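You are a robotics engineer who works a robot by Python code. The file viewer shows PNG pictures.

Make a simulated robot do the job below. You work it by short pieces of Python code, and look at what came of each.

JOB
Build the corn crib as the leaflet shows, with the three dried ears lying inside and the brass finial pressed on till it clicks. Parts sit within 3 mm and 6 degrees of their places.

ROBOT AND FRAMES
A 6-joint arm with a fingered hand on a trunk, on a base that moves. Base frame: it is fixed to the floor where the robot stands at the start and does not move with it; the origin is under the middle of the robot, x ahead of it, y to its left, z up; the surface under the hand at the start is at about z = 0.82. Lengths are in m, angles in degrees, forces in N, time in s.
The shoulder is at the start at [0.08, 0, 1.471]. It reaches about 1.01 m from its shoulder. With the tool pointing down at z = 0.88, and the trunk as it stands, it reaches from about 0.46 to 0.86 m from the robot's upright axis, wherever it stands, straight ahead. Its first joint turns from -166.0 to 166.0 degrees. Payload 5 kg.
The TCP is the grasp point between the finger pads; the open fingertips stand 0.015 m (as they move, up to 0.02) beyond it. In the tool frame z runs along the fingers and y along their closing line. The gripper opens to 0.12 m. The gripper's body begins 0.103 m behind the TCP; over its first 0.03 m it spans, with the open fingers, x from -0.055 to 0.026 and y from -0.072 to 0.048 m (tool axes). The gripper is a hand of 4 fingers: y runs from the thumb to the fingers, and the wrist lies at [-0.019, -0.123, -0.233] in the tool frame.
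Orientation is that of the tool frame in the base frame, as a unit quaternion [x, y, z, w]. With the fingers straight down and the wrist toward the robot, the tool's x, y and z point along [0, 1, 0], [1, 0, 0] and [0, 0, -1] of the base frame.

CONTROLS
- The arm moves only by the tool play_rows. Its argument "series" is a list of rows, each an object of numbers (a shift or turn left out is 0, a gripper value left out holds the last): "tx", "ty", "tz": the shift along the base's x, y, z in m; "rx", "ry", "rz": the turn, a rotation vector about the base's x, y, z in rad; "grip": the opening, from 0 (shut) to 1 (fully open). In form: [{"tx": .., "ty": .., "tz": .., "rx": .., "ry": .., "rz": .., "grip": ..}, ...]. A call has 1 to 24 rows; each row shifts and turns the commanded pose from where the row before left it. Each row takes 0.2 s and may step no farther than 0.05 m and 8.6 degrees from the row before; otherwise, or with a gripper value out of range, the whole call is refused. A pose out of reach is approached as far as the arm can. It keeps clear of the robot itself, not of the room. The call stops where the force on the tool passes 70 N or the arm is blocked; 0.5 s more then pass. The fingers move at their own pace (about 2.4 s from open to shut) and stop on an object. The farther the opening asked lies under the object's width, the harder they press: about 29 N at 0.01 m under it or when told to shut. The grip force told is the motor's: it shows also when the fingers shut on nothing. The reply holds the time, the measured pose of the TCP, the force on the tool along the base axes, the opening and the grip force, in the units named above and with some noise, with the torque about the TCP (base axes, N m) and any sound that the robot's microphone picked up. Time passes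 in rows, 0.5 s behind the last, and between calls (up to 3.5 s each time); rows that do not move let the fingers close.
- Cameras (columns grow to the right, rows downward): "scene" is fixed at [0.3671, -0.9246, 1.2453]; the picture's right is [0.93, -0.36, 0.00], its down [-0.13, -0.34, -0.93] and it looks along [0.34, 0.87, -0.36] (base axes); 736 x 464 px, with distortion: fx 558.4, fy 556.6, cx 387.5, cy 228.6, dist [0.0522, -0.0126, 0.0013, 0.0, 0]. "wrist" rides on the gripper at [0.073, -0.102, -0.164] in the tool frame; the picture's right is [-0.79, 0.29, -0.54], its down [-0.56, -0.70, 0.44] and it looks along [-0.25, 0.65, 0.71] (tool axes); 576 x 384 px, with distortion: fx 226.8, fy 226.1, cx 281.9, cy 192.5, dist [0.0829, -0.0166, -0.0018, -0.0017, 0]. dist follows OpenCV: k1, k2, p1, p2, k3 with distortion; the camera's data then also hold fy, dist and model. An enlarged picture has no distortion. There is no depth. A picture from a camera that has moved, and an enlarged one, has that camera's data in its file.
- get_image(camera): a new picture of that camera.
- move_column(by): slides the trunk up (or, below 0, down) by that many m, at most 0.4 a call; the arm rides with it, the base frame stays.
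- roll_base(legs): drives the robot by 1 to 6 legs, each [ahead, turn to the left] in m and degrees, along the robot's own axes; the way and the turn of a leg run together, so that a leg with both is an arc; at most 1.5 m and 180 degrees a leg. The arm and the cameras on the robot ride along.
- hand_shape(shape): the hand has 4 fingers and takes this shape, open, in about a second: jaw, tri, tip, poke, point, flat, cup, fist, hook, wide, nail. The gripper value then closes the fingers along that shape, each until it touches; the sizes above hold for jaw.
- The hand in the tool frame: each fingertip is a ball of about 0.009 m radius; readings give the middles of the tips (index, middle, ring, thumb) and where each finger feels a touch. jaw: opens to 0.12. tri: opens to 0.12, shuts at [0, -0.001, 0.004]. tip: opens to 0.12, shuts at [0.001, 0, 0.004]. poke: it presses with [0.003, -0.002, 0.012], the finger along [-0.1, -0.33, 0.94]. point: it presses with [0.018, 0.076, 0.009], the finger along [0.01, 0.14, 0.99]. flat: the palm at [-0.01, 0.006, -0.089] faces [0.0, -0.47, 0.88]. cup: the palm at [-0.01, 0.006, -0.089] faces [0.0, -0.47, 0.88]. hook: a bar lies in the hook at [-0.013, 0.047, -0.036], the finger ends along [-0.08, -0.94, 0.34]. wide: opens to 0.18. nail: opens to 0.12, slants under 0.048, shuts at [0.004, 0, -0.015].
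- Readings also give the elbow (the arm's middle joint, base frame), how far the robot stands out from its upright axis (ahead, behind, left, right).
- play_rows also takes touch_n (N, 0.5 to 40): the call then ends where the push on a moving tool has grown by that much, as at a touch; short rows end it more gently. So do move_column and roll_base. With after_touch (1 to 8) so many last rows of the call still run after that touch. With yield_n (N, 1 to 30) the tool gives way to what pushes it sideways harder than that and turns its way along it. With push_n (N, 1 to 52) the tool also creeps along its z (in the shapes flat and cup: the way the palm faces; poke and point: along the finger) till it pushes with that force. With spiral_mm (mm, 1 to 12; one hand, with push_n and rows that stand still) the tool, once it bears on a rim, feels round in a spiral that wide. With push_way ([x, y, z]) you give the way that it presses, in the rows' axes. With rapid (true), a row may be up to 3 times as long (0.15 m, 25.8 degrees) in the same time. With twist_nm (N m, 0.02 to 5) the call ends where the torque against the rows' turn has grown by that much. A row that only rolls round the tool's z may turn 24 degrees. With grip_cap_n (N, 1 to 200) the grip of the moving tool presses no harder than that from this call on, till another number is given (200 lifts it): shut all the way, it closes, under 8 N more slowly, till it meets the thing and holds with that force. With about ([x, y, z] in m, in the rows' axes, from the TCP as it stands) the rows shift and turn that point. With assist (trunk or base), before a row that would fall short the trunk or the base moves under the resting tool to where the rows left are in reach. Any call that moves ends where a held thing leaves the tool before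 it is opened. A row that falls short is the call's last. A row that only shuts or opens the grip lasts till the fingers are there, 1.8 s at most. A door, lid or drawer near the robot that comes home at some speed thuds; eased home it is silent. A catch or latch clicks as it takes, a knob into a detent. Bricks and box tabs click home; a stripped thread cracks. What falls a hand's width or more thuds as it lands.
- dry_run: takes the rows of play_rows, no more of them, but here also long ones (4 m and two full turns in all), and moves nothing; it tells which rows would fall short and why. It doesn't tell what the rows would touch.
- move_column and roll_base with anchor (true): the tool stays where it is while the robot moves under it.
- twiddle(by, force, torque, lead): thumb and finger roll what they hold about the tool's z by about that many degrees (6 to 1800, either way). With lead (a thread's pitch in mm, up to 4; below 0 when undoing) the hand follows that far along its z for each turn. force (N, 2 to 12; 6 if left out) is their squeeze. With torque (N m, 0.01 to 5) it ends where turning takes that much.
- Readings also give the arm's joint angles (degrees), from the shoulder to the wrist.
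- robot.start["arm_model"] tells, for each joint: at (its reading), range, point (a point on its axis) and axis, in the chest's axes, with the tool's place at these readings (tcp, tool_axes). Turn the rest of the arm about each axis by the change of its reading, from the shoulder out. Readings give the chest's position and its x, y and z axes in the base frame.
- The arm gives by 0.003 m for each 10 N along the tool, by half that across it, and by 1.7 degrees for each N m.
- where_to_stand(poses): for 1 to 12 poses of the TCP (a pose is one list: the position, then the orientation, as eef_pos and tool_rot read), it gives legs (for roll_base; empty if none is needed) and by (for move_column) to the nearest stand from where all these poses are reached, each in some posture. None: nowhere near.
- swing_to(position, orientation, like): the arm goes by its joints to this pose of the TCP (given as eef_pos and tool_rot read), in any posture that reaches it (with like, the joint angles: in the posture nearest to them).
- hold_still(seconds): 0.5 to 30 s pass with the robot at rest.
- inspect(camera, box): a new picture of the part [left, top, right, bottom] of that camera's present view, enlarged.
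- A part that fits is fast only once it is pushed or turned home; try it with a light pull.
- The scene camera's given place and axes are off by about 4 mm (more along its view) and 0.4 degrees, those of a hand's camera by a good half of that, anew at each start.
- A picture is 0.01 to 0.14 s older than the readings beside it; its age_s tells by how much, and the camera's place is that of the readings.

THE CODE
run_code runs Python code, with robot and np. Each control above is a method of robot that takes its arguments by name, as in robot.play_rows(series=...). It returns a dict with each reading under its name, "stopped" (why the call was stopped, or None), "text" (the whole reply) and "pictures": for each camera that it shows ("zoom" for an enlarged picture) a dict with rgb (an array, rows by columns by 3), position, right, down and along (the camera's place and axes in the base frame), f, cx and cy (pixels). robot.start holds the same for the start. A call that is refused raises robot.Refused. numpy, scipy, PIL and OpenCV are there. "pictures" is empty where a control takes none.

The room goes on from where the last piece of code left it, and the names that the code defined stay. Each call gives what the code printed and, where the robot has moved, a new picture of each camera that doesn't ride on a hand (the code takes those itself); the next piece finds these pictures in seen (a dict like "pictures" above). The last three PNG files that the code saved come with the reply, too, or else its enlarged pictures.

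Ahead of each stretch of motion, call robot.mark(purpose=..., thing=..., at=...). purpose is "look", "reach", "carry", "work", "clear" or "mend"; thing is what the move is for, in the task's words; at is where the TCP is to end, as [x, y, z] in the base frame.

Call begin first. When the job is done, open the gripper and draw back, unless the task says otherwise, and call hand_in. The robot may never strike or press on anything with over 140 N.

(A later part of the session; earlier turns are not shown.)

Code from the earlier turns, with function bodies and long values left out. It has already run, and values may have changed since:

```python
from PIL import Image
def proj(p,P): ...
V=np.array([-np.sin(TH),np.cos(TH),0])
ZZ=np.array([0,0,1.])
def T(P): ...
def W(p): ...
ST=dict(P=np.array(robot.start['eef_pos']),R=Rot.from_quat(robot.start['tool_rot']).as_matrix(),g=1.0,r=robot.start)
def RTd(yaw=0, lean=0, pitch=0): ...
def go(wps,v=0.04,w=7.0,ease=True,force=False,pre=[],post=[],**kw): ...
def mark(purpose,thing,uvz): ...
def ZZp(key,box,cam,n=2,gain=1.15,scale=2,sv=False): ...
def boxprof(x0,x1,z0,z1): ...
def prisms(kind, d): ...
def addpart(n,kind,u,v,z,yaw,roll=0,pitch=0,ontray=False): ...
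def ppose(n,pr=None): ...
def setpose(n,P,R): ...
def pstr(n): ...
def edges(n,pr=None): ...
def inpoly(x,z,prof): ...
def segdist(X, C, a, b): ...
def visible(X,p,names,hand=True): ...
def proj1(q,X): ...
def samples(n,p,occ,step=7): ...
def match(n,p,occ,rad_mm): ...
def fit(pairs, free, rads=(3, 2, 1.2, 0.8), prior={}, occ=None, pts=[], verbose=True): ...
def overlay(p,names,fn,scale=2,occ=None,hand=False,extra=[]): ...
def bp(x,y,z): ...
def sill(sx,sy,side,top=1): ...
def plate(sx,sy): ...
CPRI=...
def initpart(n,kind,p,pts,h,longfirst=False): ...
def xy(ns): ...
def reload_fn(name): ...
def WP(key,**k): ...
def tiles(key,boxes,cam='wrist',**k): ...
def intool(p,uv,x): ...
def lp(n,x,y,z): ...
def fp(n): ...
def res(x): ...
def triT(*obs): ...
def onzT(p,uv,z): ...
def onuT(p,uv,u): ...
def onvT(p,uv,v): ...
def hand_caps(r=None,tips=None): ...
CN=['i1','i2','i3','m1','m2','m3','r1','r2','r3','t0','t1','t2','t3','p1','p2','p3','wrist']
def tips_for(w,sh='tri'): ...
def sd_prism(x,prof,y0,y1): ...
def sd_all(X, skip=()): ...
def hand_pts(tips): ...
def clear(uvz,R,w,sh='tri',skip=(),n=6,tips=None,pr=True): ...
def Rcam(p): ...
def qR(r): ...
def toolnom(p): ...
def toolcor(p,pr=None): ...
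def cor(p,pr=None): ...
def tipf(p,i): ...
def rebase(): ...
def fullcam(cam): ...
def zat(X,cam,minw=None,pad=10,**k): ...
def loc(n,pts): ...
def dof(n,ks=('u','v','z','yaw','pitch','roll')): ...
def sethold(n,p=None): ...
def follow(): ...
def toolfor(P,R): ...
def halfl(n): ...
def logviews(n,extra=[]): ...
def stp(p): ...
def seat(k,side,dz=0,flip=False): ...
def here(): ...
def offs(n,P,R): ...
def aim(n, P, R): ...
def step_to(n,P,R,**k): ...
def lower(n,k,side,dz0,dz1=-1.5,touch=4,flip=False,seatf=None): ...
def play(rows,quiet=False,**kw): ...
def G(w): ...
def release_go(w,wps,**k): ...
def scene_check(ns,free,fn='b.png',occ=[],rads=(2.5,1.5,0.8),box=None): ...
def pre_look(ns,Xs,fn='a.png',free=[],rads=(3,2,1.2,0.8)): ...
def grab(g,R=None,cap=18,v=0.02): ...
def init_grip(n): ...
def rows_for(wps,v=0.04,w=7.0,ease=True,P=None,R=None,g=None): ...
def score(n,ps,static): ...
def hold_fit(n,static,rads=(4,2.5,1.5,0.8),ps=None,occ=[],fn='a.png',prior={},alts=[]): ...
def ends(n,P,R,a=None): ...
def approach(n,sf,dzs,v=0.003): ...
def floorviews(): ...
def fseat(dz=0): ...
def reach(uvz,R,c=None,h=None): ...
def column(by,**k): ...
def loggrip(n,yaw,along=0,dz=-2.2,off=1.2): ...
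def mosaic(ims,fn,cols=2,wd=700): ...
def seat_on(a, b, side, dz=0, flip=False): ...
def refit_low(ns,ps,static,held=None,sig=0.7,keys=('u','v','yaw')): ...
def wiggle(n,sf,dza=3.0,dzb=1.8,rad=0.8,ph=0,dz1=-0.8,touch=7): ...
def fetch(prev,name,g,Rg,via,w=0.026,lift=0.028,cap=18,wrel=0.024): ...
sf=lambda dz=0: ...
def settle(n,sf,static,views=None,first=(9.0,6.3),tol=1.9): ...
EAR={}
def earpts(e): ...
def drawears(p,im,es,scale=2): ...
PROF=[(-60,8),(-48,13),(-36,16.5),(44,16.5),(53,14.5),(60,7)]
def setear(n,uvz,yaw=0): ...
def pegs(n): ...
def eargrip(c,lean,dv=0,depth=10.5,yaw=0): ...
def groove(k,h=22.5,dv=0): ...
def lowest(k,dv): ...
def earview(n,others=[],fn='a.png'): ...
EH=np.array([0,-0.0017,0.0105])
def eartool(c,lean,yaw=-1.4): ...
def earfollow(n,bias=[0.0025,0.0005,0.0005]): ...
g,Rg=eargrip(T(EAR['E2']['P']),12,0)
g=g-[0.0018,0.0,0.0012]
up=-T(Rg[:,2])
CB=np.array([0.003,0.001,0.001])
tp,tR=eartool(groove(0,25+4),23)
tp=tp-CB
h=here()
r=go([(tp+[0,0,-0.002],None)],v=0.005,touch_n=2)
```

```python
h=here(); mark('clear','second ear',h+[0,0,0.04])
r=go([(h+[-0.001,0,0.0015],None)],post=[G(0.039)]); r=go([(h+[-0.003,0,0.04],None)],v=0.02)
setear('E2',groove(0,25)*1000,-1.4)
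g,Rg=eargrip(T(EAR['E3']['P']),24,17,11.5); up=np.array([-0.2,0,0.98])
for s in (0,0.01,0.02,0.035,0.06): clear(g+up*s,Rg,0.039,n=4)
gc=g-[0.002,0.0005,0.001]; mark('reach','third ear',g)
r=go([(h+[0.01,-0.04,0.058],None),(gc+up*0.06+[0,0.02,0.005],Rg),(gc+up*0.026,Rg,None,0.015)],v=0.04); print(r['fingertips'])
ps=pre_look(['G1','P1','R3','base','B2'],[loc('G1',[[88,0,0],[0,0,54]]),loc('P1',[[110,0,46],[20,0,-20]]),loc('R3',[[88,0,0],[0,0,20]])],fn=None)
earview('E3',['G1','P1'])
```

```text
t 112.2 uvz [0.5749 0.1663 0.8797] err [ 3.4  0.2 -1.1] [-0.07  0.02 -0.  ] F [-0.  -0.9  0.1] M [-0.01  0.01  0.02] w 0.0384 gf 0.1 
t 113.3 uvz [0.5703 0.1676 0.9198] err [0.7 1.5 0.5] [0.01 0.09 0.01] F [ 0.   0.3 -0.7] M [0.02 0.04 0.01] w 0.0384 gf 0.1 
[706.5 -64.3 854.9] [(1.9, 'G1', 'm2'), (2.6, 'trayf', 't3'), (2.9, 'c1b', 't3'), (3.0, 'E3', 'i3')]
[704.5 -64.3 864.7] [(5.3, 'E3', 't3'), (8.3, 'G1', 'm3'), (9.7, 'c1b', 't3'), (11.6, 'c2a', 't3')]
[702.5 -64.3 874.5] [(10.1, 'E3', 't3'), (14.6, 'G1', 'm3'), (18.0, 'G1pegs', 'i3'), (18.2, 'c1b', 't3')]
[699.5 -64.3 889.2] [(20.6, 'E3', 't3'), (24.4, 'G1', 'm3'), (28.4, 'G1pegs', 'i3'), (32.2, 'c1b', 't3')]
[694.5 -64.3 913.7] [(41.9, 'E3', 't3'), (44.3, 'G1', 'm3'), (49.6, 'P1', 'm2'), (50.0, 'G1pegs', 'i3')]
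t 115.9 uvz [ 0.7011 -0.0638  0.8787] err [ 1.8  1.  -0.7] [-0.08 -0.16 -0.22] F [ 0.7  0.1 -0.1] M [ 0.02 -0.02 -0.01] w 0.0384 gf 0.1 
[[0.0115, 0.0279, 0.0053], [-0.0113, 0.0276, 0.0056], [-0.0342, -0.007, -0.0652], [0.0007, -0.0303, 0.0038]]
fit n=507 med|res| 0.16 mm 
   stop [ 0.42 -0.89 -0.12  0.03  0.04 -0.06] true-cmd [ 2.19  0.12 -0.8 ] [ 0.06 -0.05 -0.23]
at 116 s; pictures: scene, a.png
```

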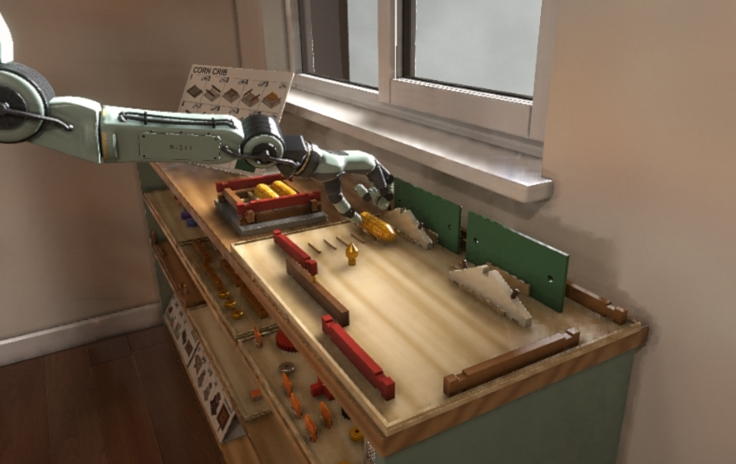

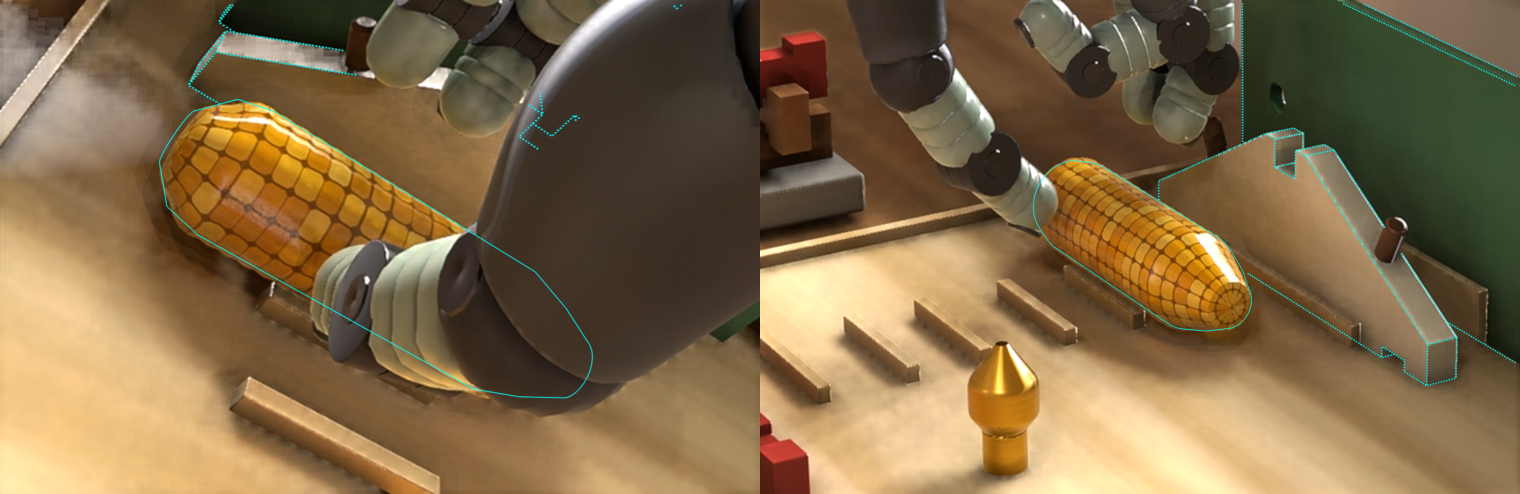

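```python
gc=g-[0.0025,0.0,0.0]
r=go([(gc+up*0.008,None,None,0.006),(gc,None,None,0.004)],touch_n=2.5)
r=play([dict(grip=0.0),{}],grip_cap_n=12); print(r['fingertips']); earview('E3',['G1','P1'])
```

```text
t 117.6 uvz [ 0.7055 -0.0647  0.856 ] err [ 1.5 -0.4  1.1] [-0.01 -0.25 -0.21] F [-0.4  0.6  1.1] M [ 0.01  0.1  -0.01] w 0.0385 gf 0.1 
    touch: [-, -, -, [0.0036, -0.0347, 0.016]]
t 119.1 uvz [ 0.7055 -0.0633  0.8562] err [1.5 1.  1.3] [-0.08 -0.16 -0.22] F [-0.1  0.6  0.1] M [ 0.05  0.03 -0.01] w 0.0262 gf 11.6 
    touch: [[0.0108, 0.0148, 0.0061], [-0.0112, 0.0162, 0.0062], -, [0.0001, -0.0161, 0.0056]]
[[0.0113, 0.022, 0.0052], [-0.0105, 0.0219, 0.004], [-0.0335, -0.0083, -0.0725], [0.0, -0.0231, 0.0029]]
at 119 s; pictures: scene, a.png
```

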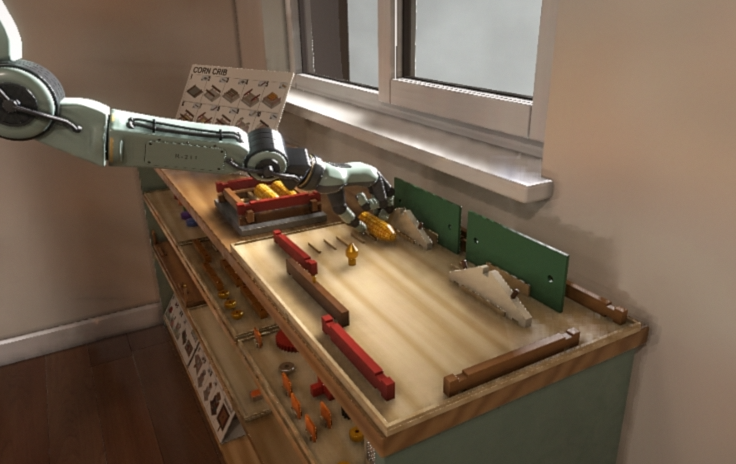

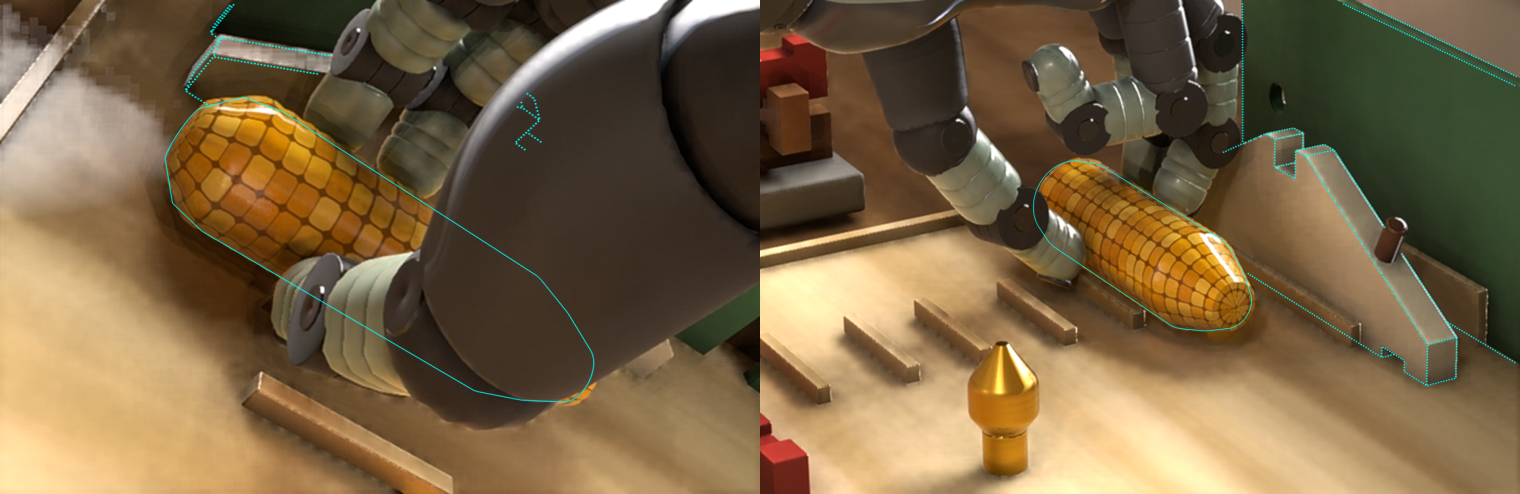

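```python
EH=np.array([-0.017,-0.0005,0.012])
tp,tR=eartool(groove(-1,25+13),7); tp=tp-CB; mark('carry','third ear',tp); h=here()
r=go([(h+up*0.012,None,None,0.008),(h+up*0.05,None,None,0.025),(h+[-0.05,0.05,0.078],None),(tp+[0.004,-0.025,0.048],tR),(tp+[0,0,0.03],tR,None,0.025),(tp+[0,0,0.012],tR,None,0.012)],v=0.04)
earfollow('E3',CB); earview('E3',['R2','R3','B1','B2','base','floor'])
if not r['stopped'] and r['gripper_width']>0.02:
    r=go([(tp+[0,0,-0.002],None)],v=0.005,touch_n=2); earfollow('E3',CB);earview('E3',['R2','R3','B1','B2','base','floor'],fn='b.png'); print(T(EAR['E3']['P'])-groove(-1,25))
```

```text
t 122.6 uvz [0.5387 0.1873 0.8967] err [ 1.8  3.4 -2. ] [-0.01  0.01  0.02] F [-0.1 -0.5  0. ] M [-0.01  0.    0.02] w 0.0261 gf 11.8 
    touch: [[0.01, 0.015, 0.006], [-0.0118, 0.0159, 0.0058], -, [0.0006, -0.0156, 0.0057]]
t 124.1 uvz [0.5402 0.1859 0.8896] err [3.3 2.  0. ] [-0.01  0.01  0.02] F [-0.6 -0.9 -0.4] M [ 0.04  0.01 -0.01] w 0.0261 gf 11.2 STOP:stopped in row 5: the force on the tool changed by as much as was asked; the commanded pose now lies on the row's line, as far along as the tool got
    touch: [[0.0114, 0.0149, 0.0059], [-0.011, 0.0167, 0.0068], -, [-0.0001, -0.0164, 0.0057]]
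[0.     0.     0.0159]
at 124 s; pictures: scene, a.png, b.png
```

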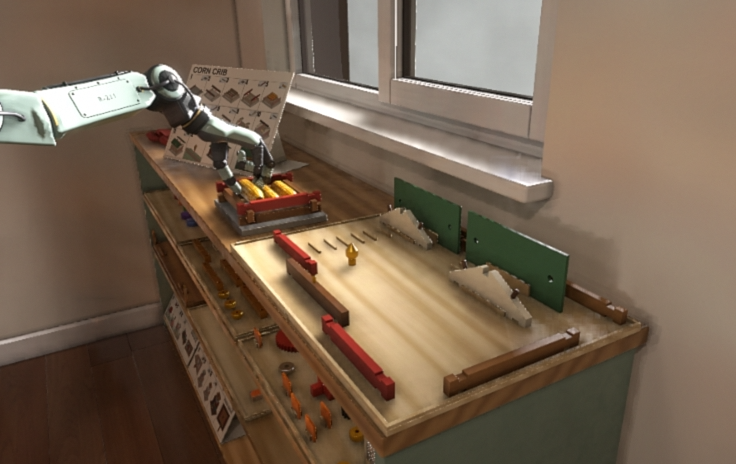

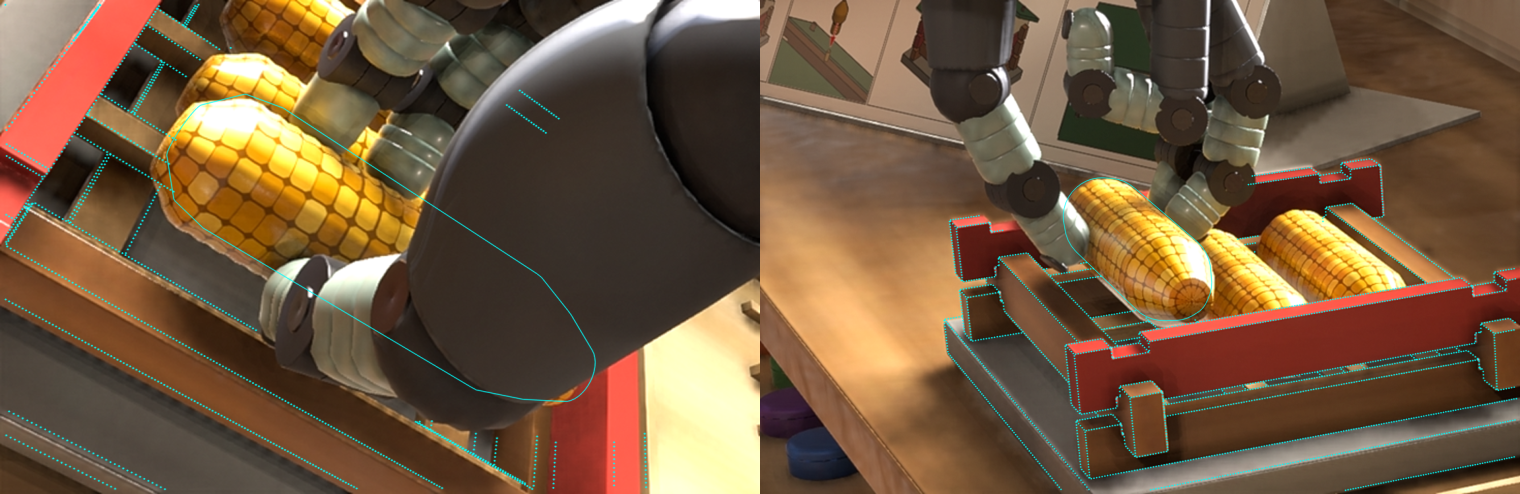

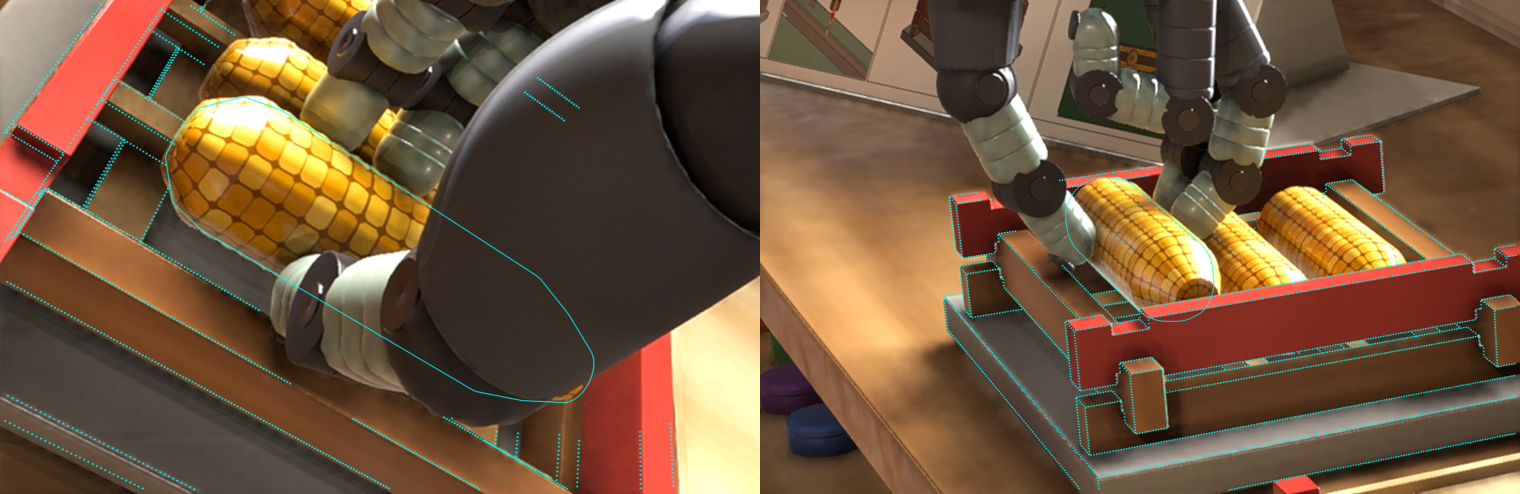

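```python
h=here(); mark('clear','third ear',h+[0,0,0.045])
r=go([(h+[0,0,0.002],None)],post=[G(0.039)]); r=go([(h+[0,0,0.048],None)],v=0.02)
setear('E3',groove(-1,25)*1000,-1.4)
CR=['R2','R3','B1','B2','base','floor']
ps=[zat(loc('R2',[[88,0,0],[-20,0,20]]),'wrist',minw=200),zat(loc('R2',[[-88,0,0],[0,0,20]]),'wrist',minw=200),zat(loc('R3',[[-88,0,0],[0,0,20]]),'wrist',minw=200),zat(np.vstack([np.vstack(edges(n)) for n in CR]),'scene',pad=6)]
sk=stp(ps[0]); fit([(p,CR) for p in ps],sk,rads=(3,2,1.2),prior={k:CPRI[k] for k in sk},verbose=False); refit_low(['B1','B2','R2','R3'],ps,['base','floor'])
p=ZZp('ev',[60,100,400,384],'wrist'); Image.fromarray(drawears(p,overlay(p,CR,None),EAR.values())).save('a.png'); Image.fromarray(drawears(ps[-1],overlay(ps[-1],CR,None),EAR.values())).save('b.png')
```

```text
t 125.7 uvz [0.5402 0.1871 0.8897] err [ 3.3  3.2 -1.9] [-0.01  0.01  0.02] F [-0.3 -0.  -1. ] M [ 0.02 -0.01  0.03] w 0.0397 gf 0.1 
t 127.0 uvz [0.5403 0.1837 0.936 ] err [ 3.4 -0.1 -1.6] [-0.1  -0.06  0.02] F [ 0.7  0.1 -0.2] M [-0.01  0.03 -0.01] w 0.0397 gf 0.1 
   B1 u 510.38 v 168.74 z 848.08 yaw 88.56 pitch -0.07 roll 0.00
   B2 u 646.76 v 165.09 z 847.87 yaw 88.69 pitch -0.07 roll 0.00
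   R2 u 580.49 v 251.64 z 861.76 yaw -1.59 pitch -0.06 roll -0.38
   R3 u 575.86 v 81.51 z 861.96 yaw -1.61 pitch -0.07 roll 0.03
at 127 s; pictures: scene, a.png, b.png
```

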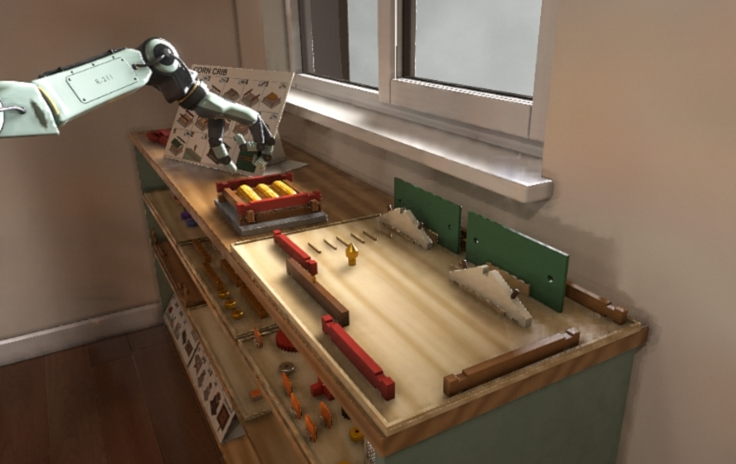

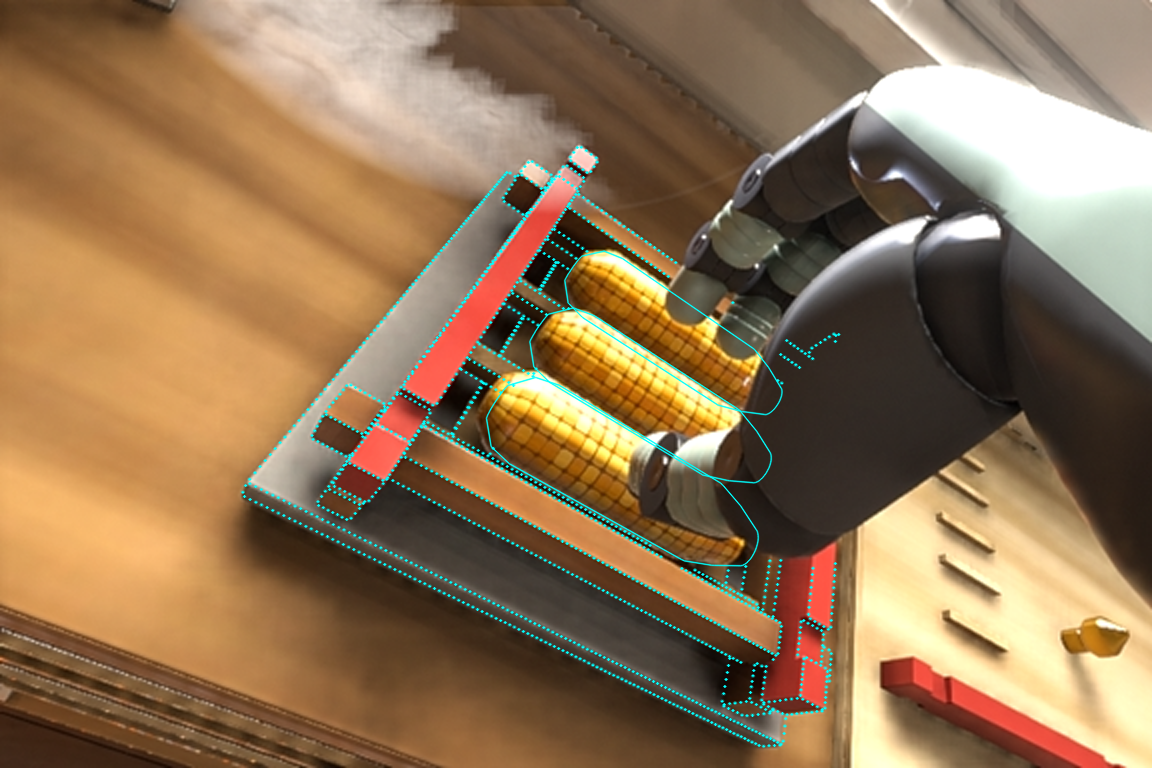

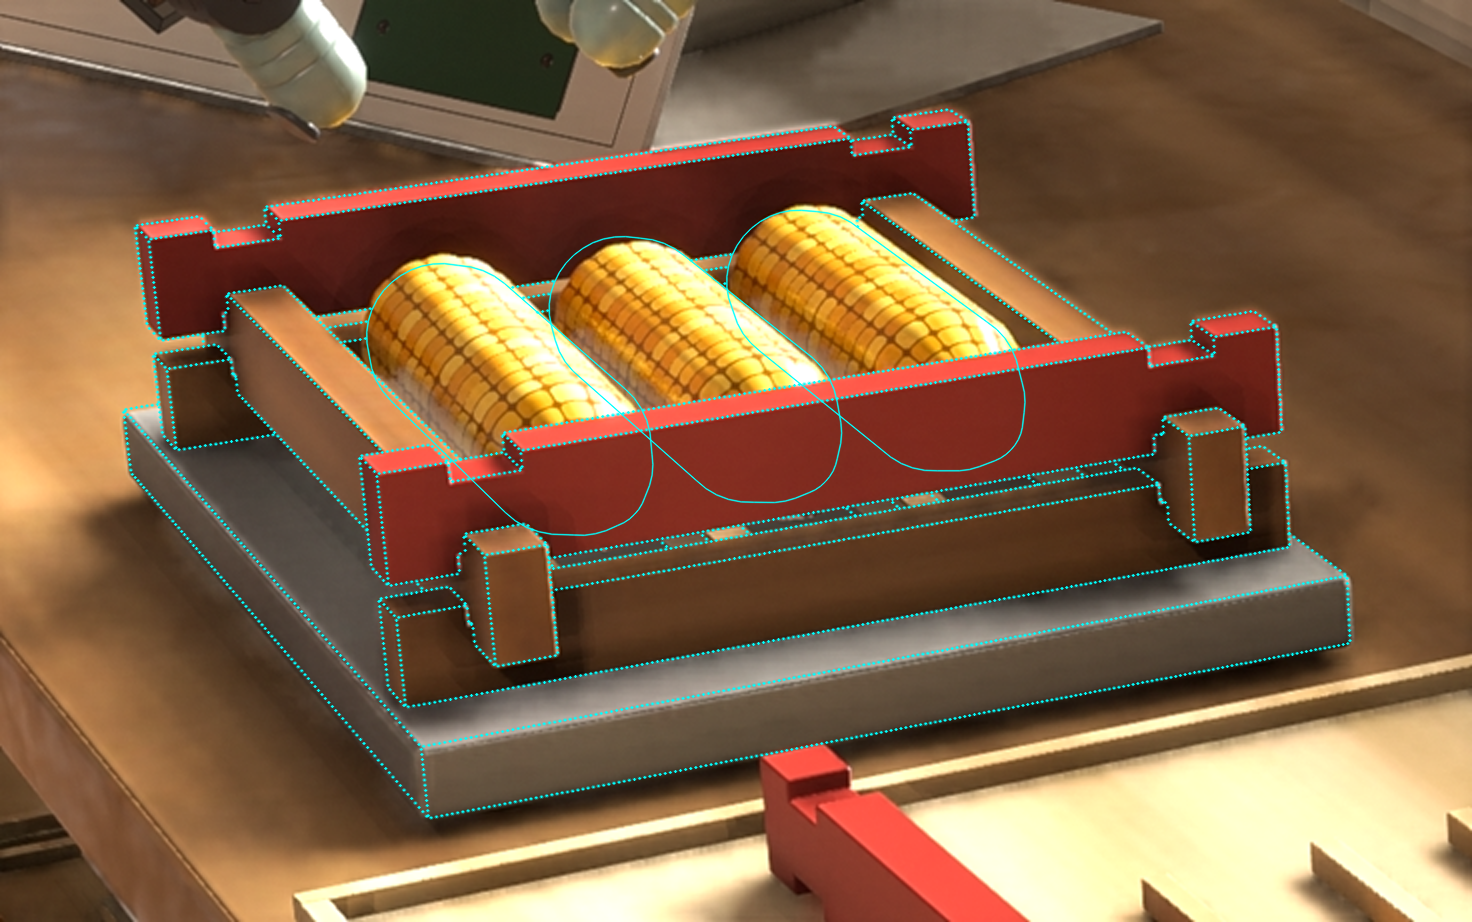

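```python
pA=zat(np.vstack([earpts(EAR[n])[160:] for n in EAR]),'wrist',n=3,gain=1.0); pB=zat(earpts(EAR['E3'])[:120],'wrist',n=3,gain=1.0)
Image.fromarray(drawears(pA,overlay(pA,CR,None),EAR.values())).save('a.png'); Image.fromarray(drawears(pB,overlay(pB,CR,None),[EAR['E3']])).save('b.png')
for p,n,i in ((pA,'E3',60),(pB,'E3',-60),(pA,'E2',60),(pA,'E1',60)):
    q=cor(p); e=EAR[n]; X=e['P']+e['R'][:,0]*i/1000; a=proj(q,X)[0]; print(n,i,a,'per mm v',proj(q,X+V*0.001)[0]-a,'per mm z',proj(q,X+ZZ*0.001)[0]-a)
```

```text
E3 60 [433.1198 550.5996] per mm v [-7.1678 -3.9546] per mm z [ 3.0439 -3.1026]
E3 -60 [703.1134 493.9426] per mm v [-7.2936 -3.994 ] per mm z [ 5.8278 -2.2498]
E2 60 [560.3134 327.041 ] per mm v [-6.2747 -3.7646] per mm z [ 3.0212 -3.3018]
E1 60 [663.0831 146.4107] per mm v [-5.5759 -3.571 ] per mm z [ 2.9505 -3.3709]
at 127 s; pictures: a.png, b.png
```

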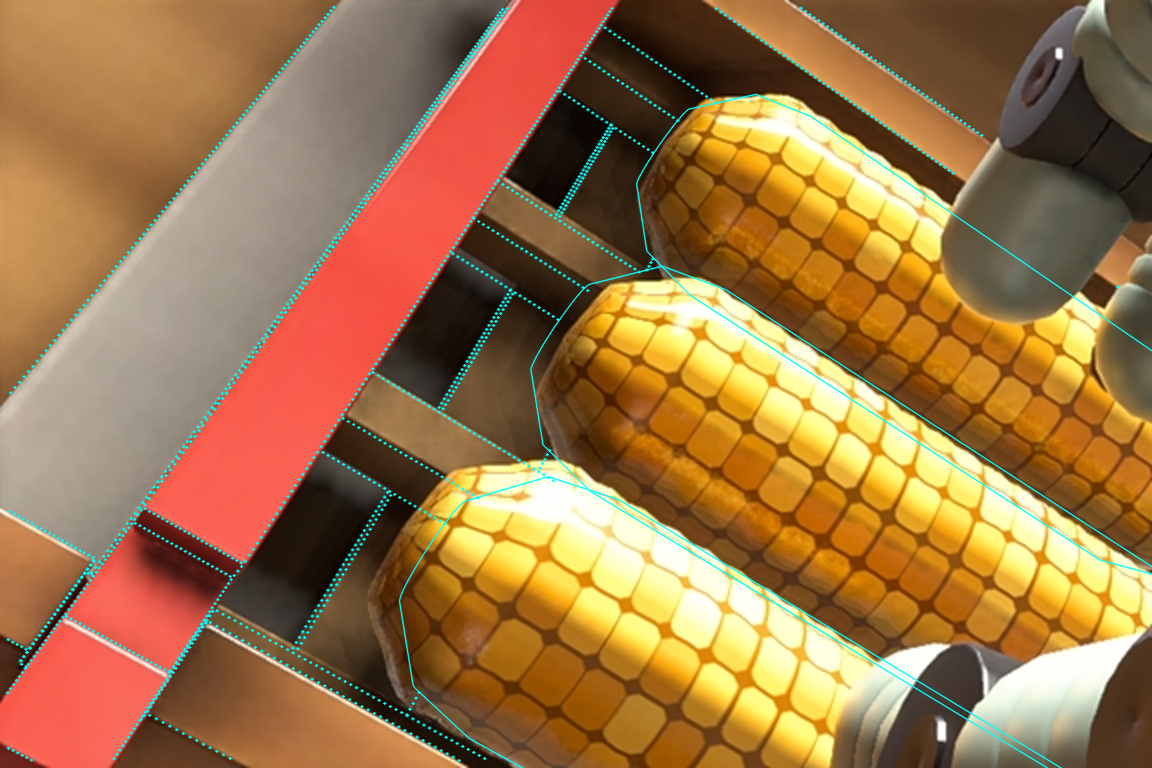

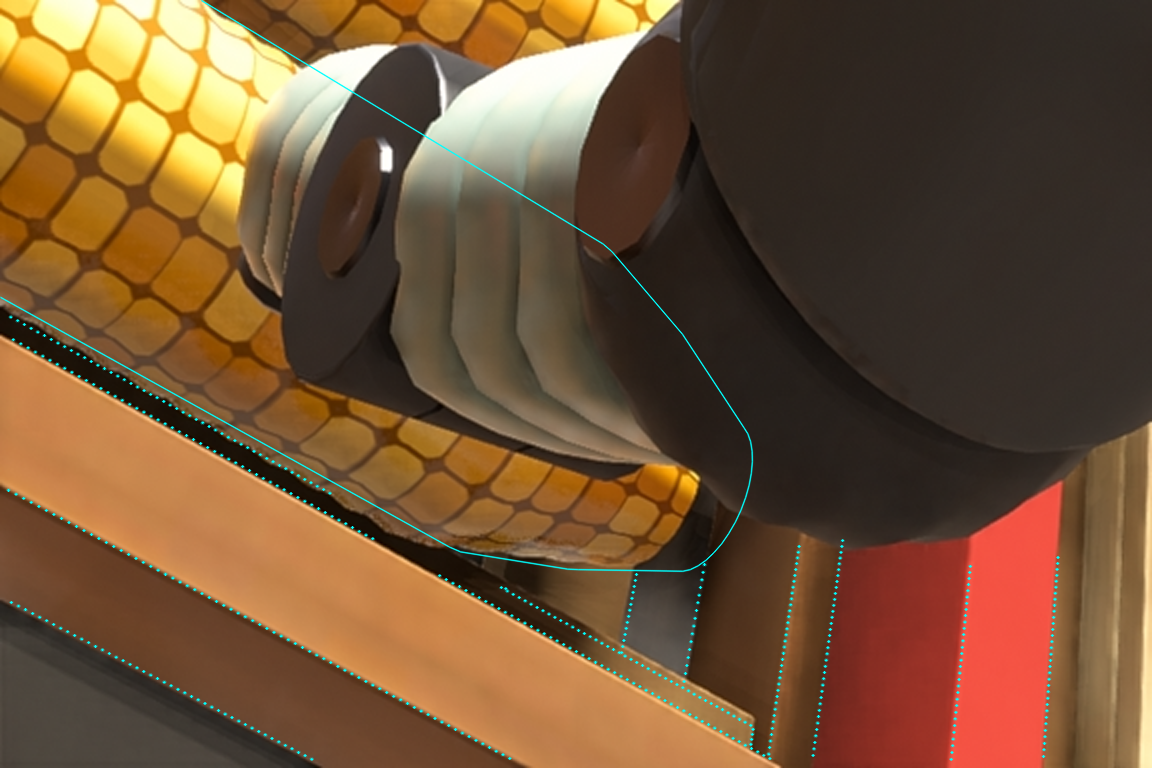

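```python
setear('E3',groove(-1,24.5,4)*1000,-1.4); setear('E2',groove(0,24.5,-2)*1000,-1.4); setear('E1',groove(1,24.5,-1)*1000,-1.4)
tips=np.array(ST['r']['fingertips']); print(tips)
Rn=RTd(-1.4,16)
def thumb_at(dv,h): return groove(-1,h,dv)-T(Rn@tips[3])
for dv,hh in ((67,60),(67,46),(67,43),(66,44),(62,43),(60,44)): clear(thumb_at(dv,hh),Rn,0,tips=tips,n=4)
```

```text
[[ 0.0128  0.028   0.005 ]
 [-0.0114  0.0278  0.0039]
 [-0.0337 -0.0083 -0.0656]
 [ 0.0001 -0.0294  0.0024]]
[569.6 234.1 908.1] [(8.9, 'R2', 't3'), (13.8, 'E3', 't3'), (27.0, 'B1', 't3'), (28.7, 'E2', 'm3')]
[569.6 234.1 894.1] [(2.2, 'E3', 't3'), (2.2, 'R2', 't3'), (16.3, 'E2', 'm3'), (16.6, 'B1', 't3')]
[569.6 234.1 891.1] [(0.0, 'E3', 't3'), (1.5, 'R2', 'i3'), (13.7, 'E2', 'm3'), (14.3, 'B1', 't3')]
[569.5 233.1 892.1] [(0.0, 'E3', 't3'), (2.5, 'R2', 'i3'), (14.3, 'E2', 'm3'), (15.0, 'B1', 't3')]
[569.4 229.1 891.1] [(-3.3, 'E3', 't3'), (2.3, 'R2', 'i3'), (12.3, 'E2', 'm3'), (13.8, 'E1', 'm3')]
[569.4 227.1 892.1] [(-3.6, 'E3', 't3'), (4.1, 'R2', 'i3'), (12.8, 'E2', 'm3'), (14.3, 'E1', 'm3')]
at 127 s; pictures: none, as the robot has not moved
```

```python
CB=np.array([0.003,0.001,0.0003]); mark('work','third ear',thumb_at(60.5,44))
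r=go([(thumb_at(66.5,62)-CB,Rn),(thumb_at(66.5,44.5)-CB,Rn,None,0.007)],v=0.025)
r=go([(thumb_at(60.5,44.3)-CB,Rn)],v=0.002,touch_n=5)
ps=pre_look(CR,[loc('R2',[[88,0,0],[0,0,20]]),loc('R2',[[-88,0,0],[0,0,20]]),loc('R3',[[-88,0,0],[0,0,20]])],fn=None)
setear('E3',groove(-1,24.5,0)*1000,-1.4); earview('E3',CR)
```

```text
t 128.8 uvz [0.5689 0.2354 0.894 ] err [2.3 2.9 1.7] [0.1  0.1  0.02] F [-0.2  1.   3.9] M [ 0.01  0.1  -0.05] w 0.0384 gf 0.0 
    touch: [-, -, -, [-0.0044, -0.0294, 0.0137]]
t 130.1 uvz [0.569  0.2313 0.894 ] err [2.6 4.7 1.9] [ 0.24 -0.25 -0.03] F [2.  3.6 4.3] M [ 0.05  0.06 -0.08] w 0.0394 gf 0.0 
    touch: [-, -, -, [-0.0071, -0.0304, 0.0135]]
fit n=1151 med|res| 0.14 mm 
   stop [ 2.08 -0.19  0.52  0.06  0.11  0.06] true-cmd [4.65 4.5  2.38] [ 0.33 -0.13  0.08]
at 130 s; pictures: scene, a.png
```

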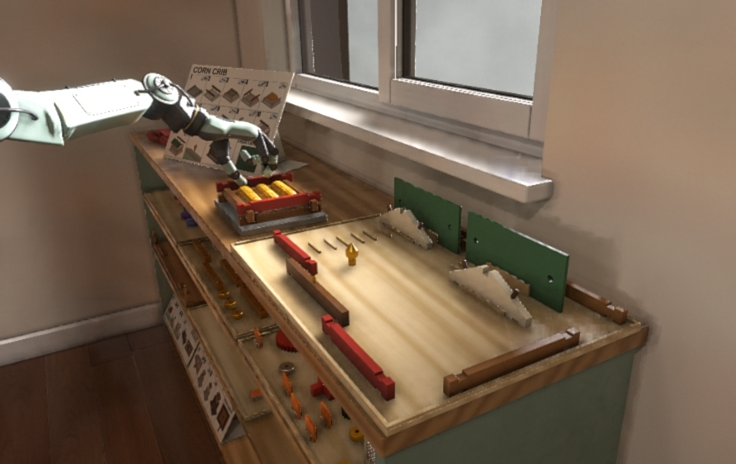

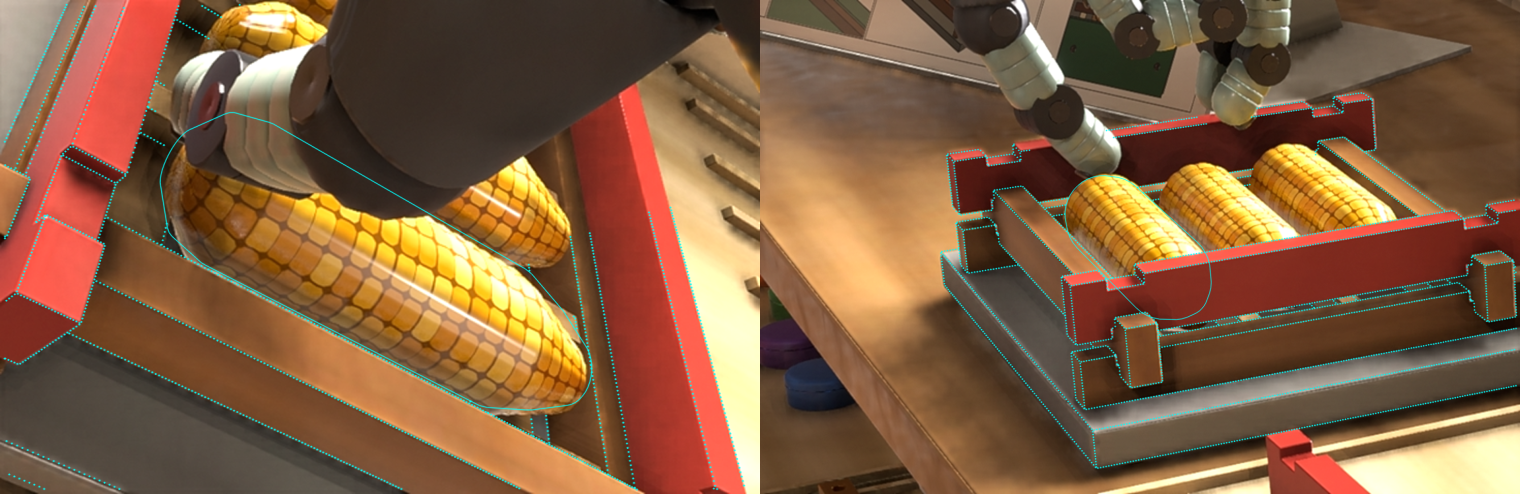

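```python
h=here(); mark('clear','third ear',h+[0,0,0.045])
r=go([(h+[0,0.002,0.005],None,None,0.004),(h+[0,-0.01,0.045],None)],v=0.02)
ps=pre_look(CR,[loc('R2',[[88,0,0],[0,0,20]]),loc('R2',[[-88,0,0],[0,0,20]]),loc('R3',[[-88,0,0],[0,0,20]])],fn=None)
for i,n in zip((1,0,-1),('E1','E2','E3')): setear(n,groove(i,24.5,0)*1000,-1.4)
pA=zat(np.vstack([earpts(EAR[n]) for n in EAR]),'wrist',n=3,gain=1.0); Image.fromarray(drawears(pA,overlay(pA,CR,None),EAR.values())).save('a.png')
q=cor(pA); e=EAR['E3']; X=e['P']+e['R'][:,0]*0.06; print(proj(q,X+V*0.001)[0]-proj(q,X)[0])
```

```text
t 131.6 uvz [0.5688 0.2188 0.9347] err [ 2.4  2.2 -2.4] [ 0.08 -0.06  0.02] F [ 0.5 -0.3  0.4] M [ 0.06 -0.02  0.03] w 0.0402 gf 0.0 
fit n=1463 med|res| 0.18 mm 
   stop [ 1.   -0.53  0.15 -0.01  0.09  0.06] true-cmd [ 3.41  1.72 -2.29] [0.07 0.06 0.09]
[-4.8387 -2.3812]
at 132 s; pictures: scene, a.png
```

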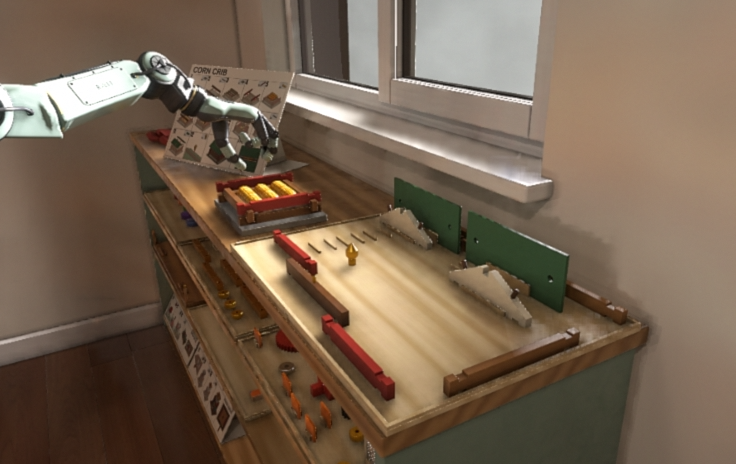

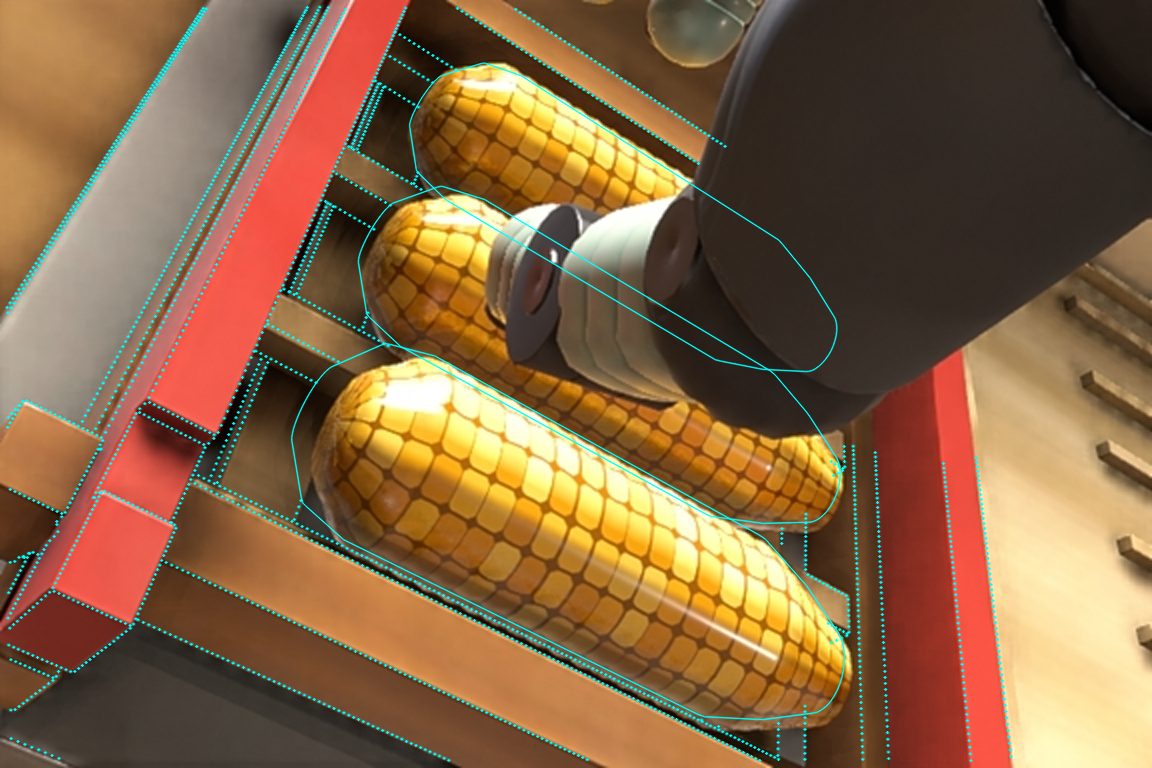

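```python
PROF[:]=[(-59,8),(-47,13),(-35,16.7),(43,16.7),(52,14.5),(59,7)]
setear('E3',groove(-1,24,-3.3)*1000,-1.4); setear('E2',groove(0,24,-1)*1000,-1.4); setear('E1',groove(1,24,0)*1000,-1.4)
Image.fromarray(drawears(pA,overlay(pA,CR,None),EAR.values())).save('a.png')
Rn=RTd(-1.4,20); tips=np.array(ST['r']['fingertips'])
for dv,hh in ((-70.8,55),(-70.8,38),(-66,38)): clear(thumb_at(dv,hh),Rn,0,tips=tips,n=4)
X,Rr,N=hand_pts(tips); d=sd_all(W(thumb_at(-70.8,38))+X@Rn.T)['R3']-Rr; print({n:round(float(min(x for x,m in zip(d,N) if m==n)),1) for n in CN[:13]})
```

```text
[566.   96.1 906. ] [(2.7, 'R3', 't3'), (14.9, 'E3', 't3'), (23.7, 'B1', 't3'), (28.3, 'base', 't3')]
[566.   96.1 889. ] [(-1.3, 'R3', 't3'), (1.9, 'E3', 't3'), (10.9, 'B1', 't3'), (11.9, 'base', 't3')]
[566.1 100.9 889. ] [(-1.4, 'E3', 't3'), (2.3, 'R3', 'm3'), (10.9, 'B1', 't3'), (12.9, 'E2', 'i3')]
{'i1': 53.6, 'i2': 25.3, 'i3': 14.6, 'm1': 53.3, 'm2': 18.5, 'm3': 2.1, 'r1': 42.3, 'r2': 37.4, 'r3': 38.2, 't0': 47.3, 't1': 35.6, 't2': 1.1, 't3': -1.3}
at 132 s; pictures: a.png
```

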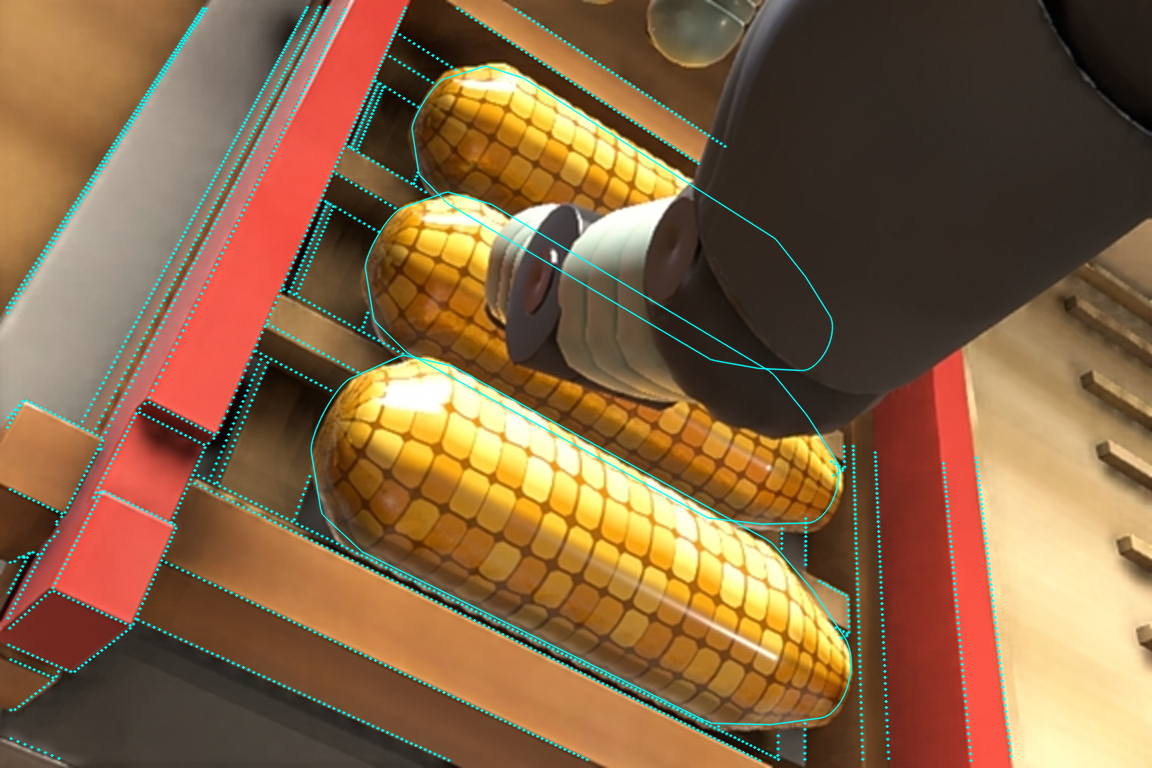

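```python
CB=np.array([0.003,0.0012,-0.0003]); mark('mend','third ear',thumb_at(-66,39))
r=go([(thumb_at(-60,72)-CB,Rn),(thumb_at(-69.6,58)-CB,Rn,None,0.012)],v=0.035)
ps=pre_look(CR,[loc('R2',[[88,0,0],[0,0,20]]),loc('B1',[[0,0,0],[60,0,20]]),loc('R3',[[-88,0,0],[0,0,20]])],fn=None)
P,R=toolcor(ps[0]); CB=T(P-ST['P'])
r=go([(thumb_at(-69.6,39)-CB,Rn)],v=0.005,touch_n=1.5)
ps=pre_look(CR,[loc('R2',[[88,0,0],[0,0,20]]),loc('B1',[[0,0,0],[60,0,20]]),loc('R3',[[-88,0,0],[0,0,20]])],fn=None)
P,R=toolcor(ps[0]); print('thumb',(T(P+R@tips[3])-groove(-1,0,0))*1000)
pA=zat(np.vstack([earpts(EAR['E3'])]),'wrist',n=3,gain=1.0); Image.fromarray(drawears(pA,overlay(pA,CR,None),EAR.values())).save('a.png')
```

```text
t 133.4 uvz [0.5649 0.0995 0.9086] err [ 1.9  3.4 -0.7] [ 0.15 -0.02 -0.08] F [0.4 0.1 0.4] M [ 0.01 -0.02  0.  ] w 0.0402 gf 0.0 
fit n=1174 med|res| 0.18 mm 
   stop [ 1.49 -0.99  0.2  -0.04  0.07  0.06] true-cmd [ 3.39  2.42 -0.5 ] [ 0.06  0.1  -0.02]
t 135.2 uvz [0.5638 0.097  0.8934] err [ 1.2  1.9 -0.2] [ 0.06 -0.09 -0.1 ] F [0.3 0.6 1.2] M [ 0.    0.01 -0.01] w 0.0378 gf 0.0 STOP:stopped in row 6: the force on the tool changed by as much as was asked; the commanded pose now lies on the row's line, as far along as the tool got
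    touch: [-, -, -, [0.0034, -0.0329, 0.0139]]
fit n=1152 med|res| 0.17 mm 
   stop [ 1.6   0.41 -1.18 -0.07  0.08 -0.01] true-cmd [ 2.78  2.29 -1.34] [-0.    0.04 -0.04]
thumb [ -2.1122 -69.4987  41.2476]
at 135 s; pictures: scene, a.png
```

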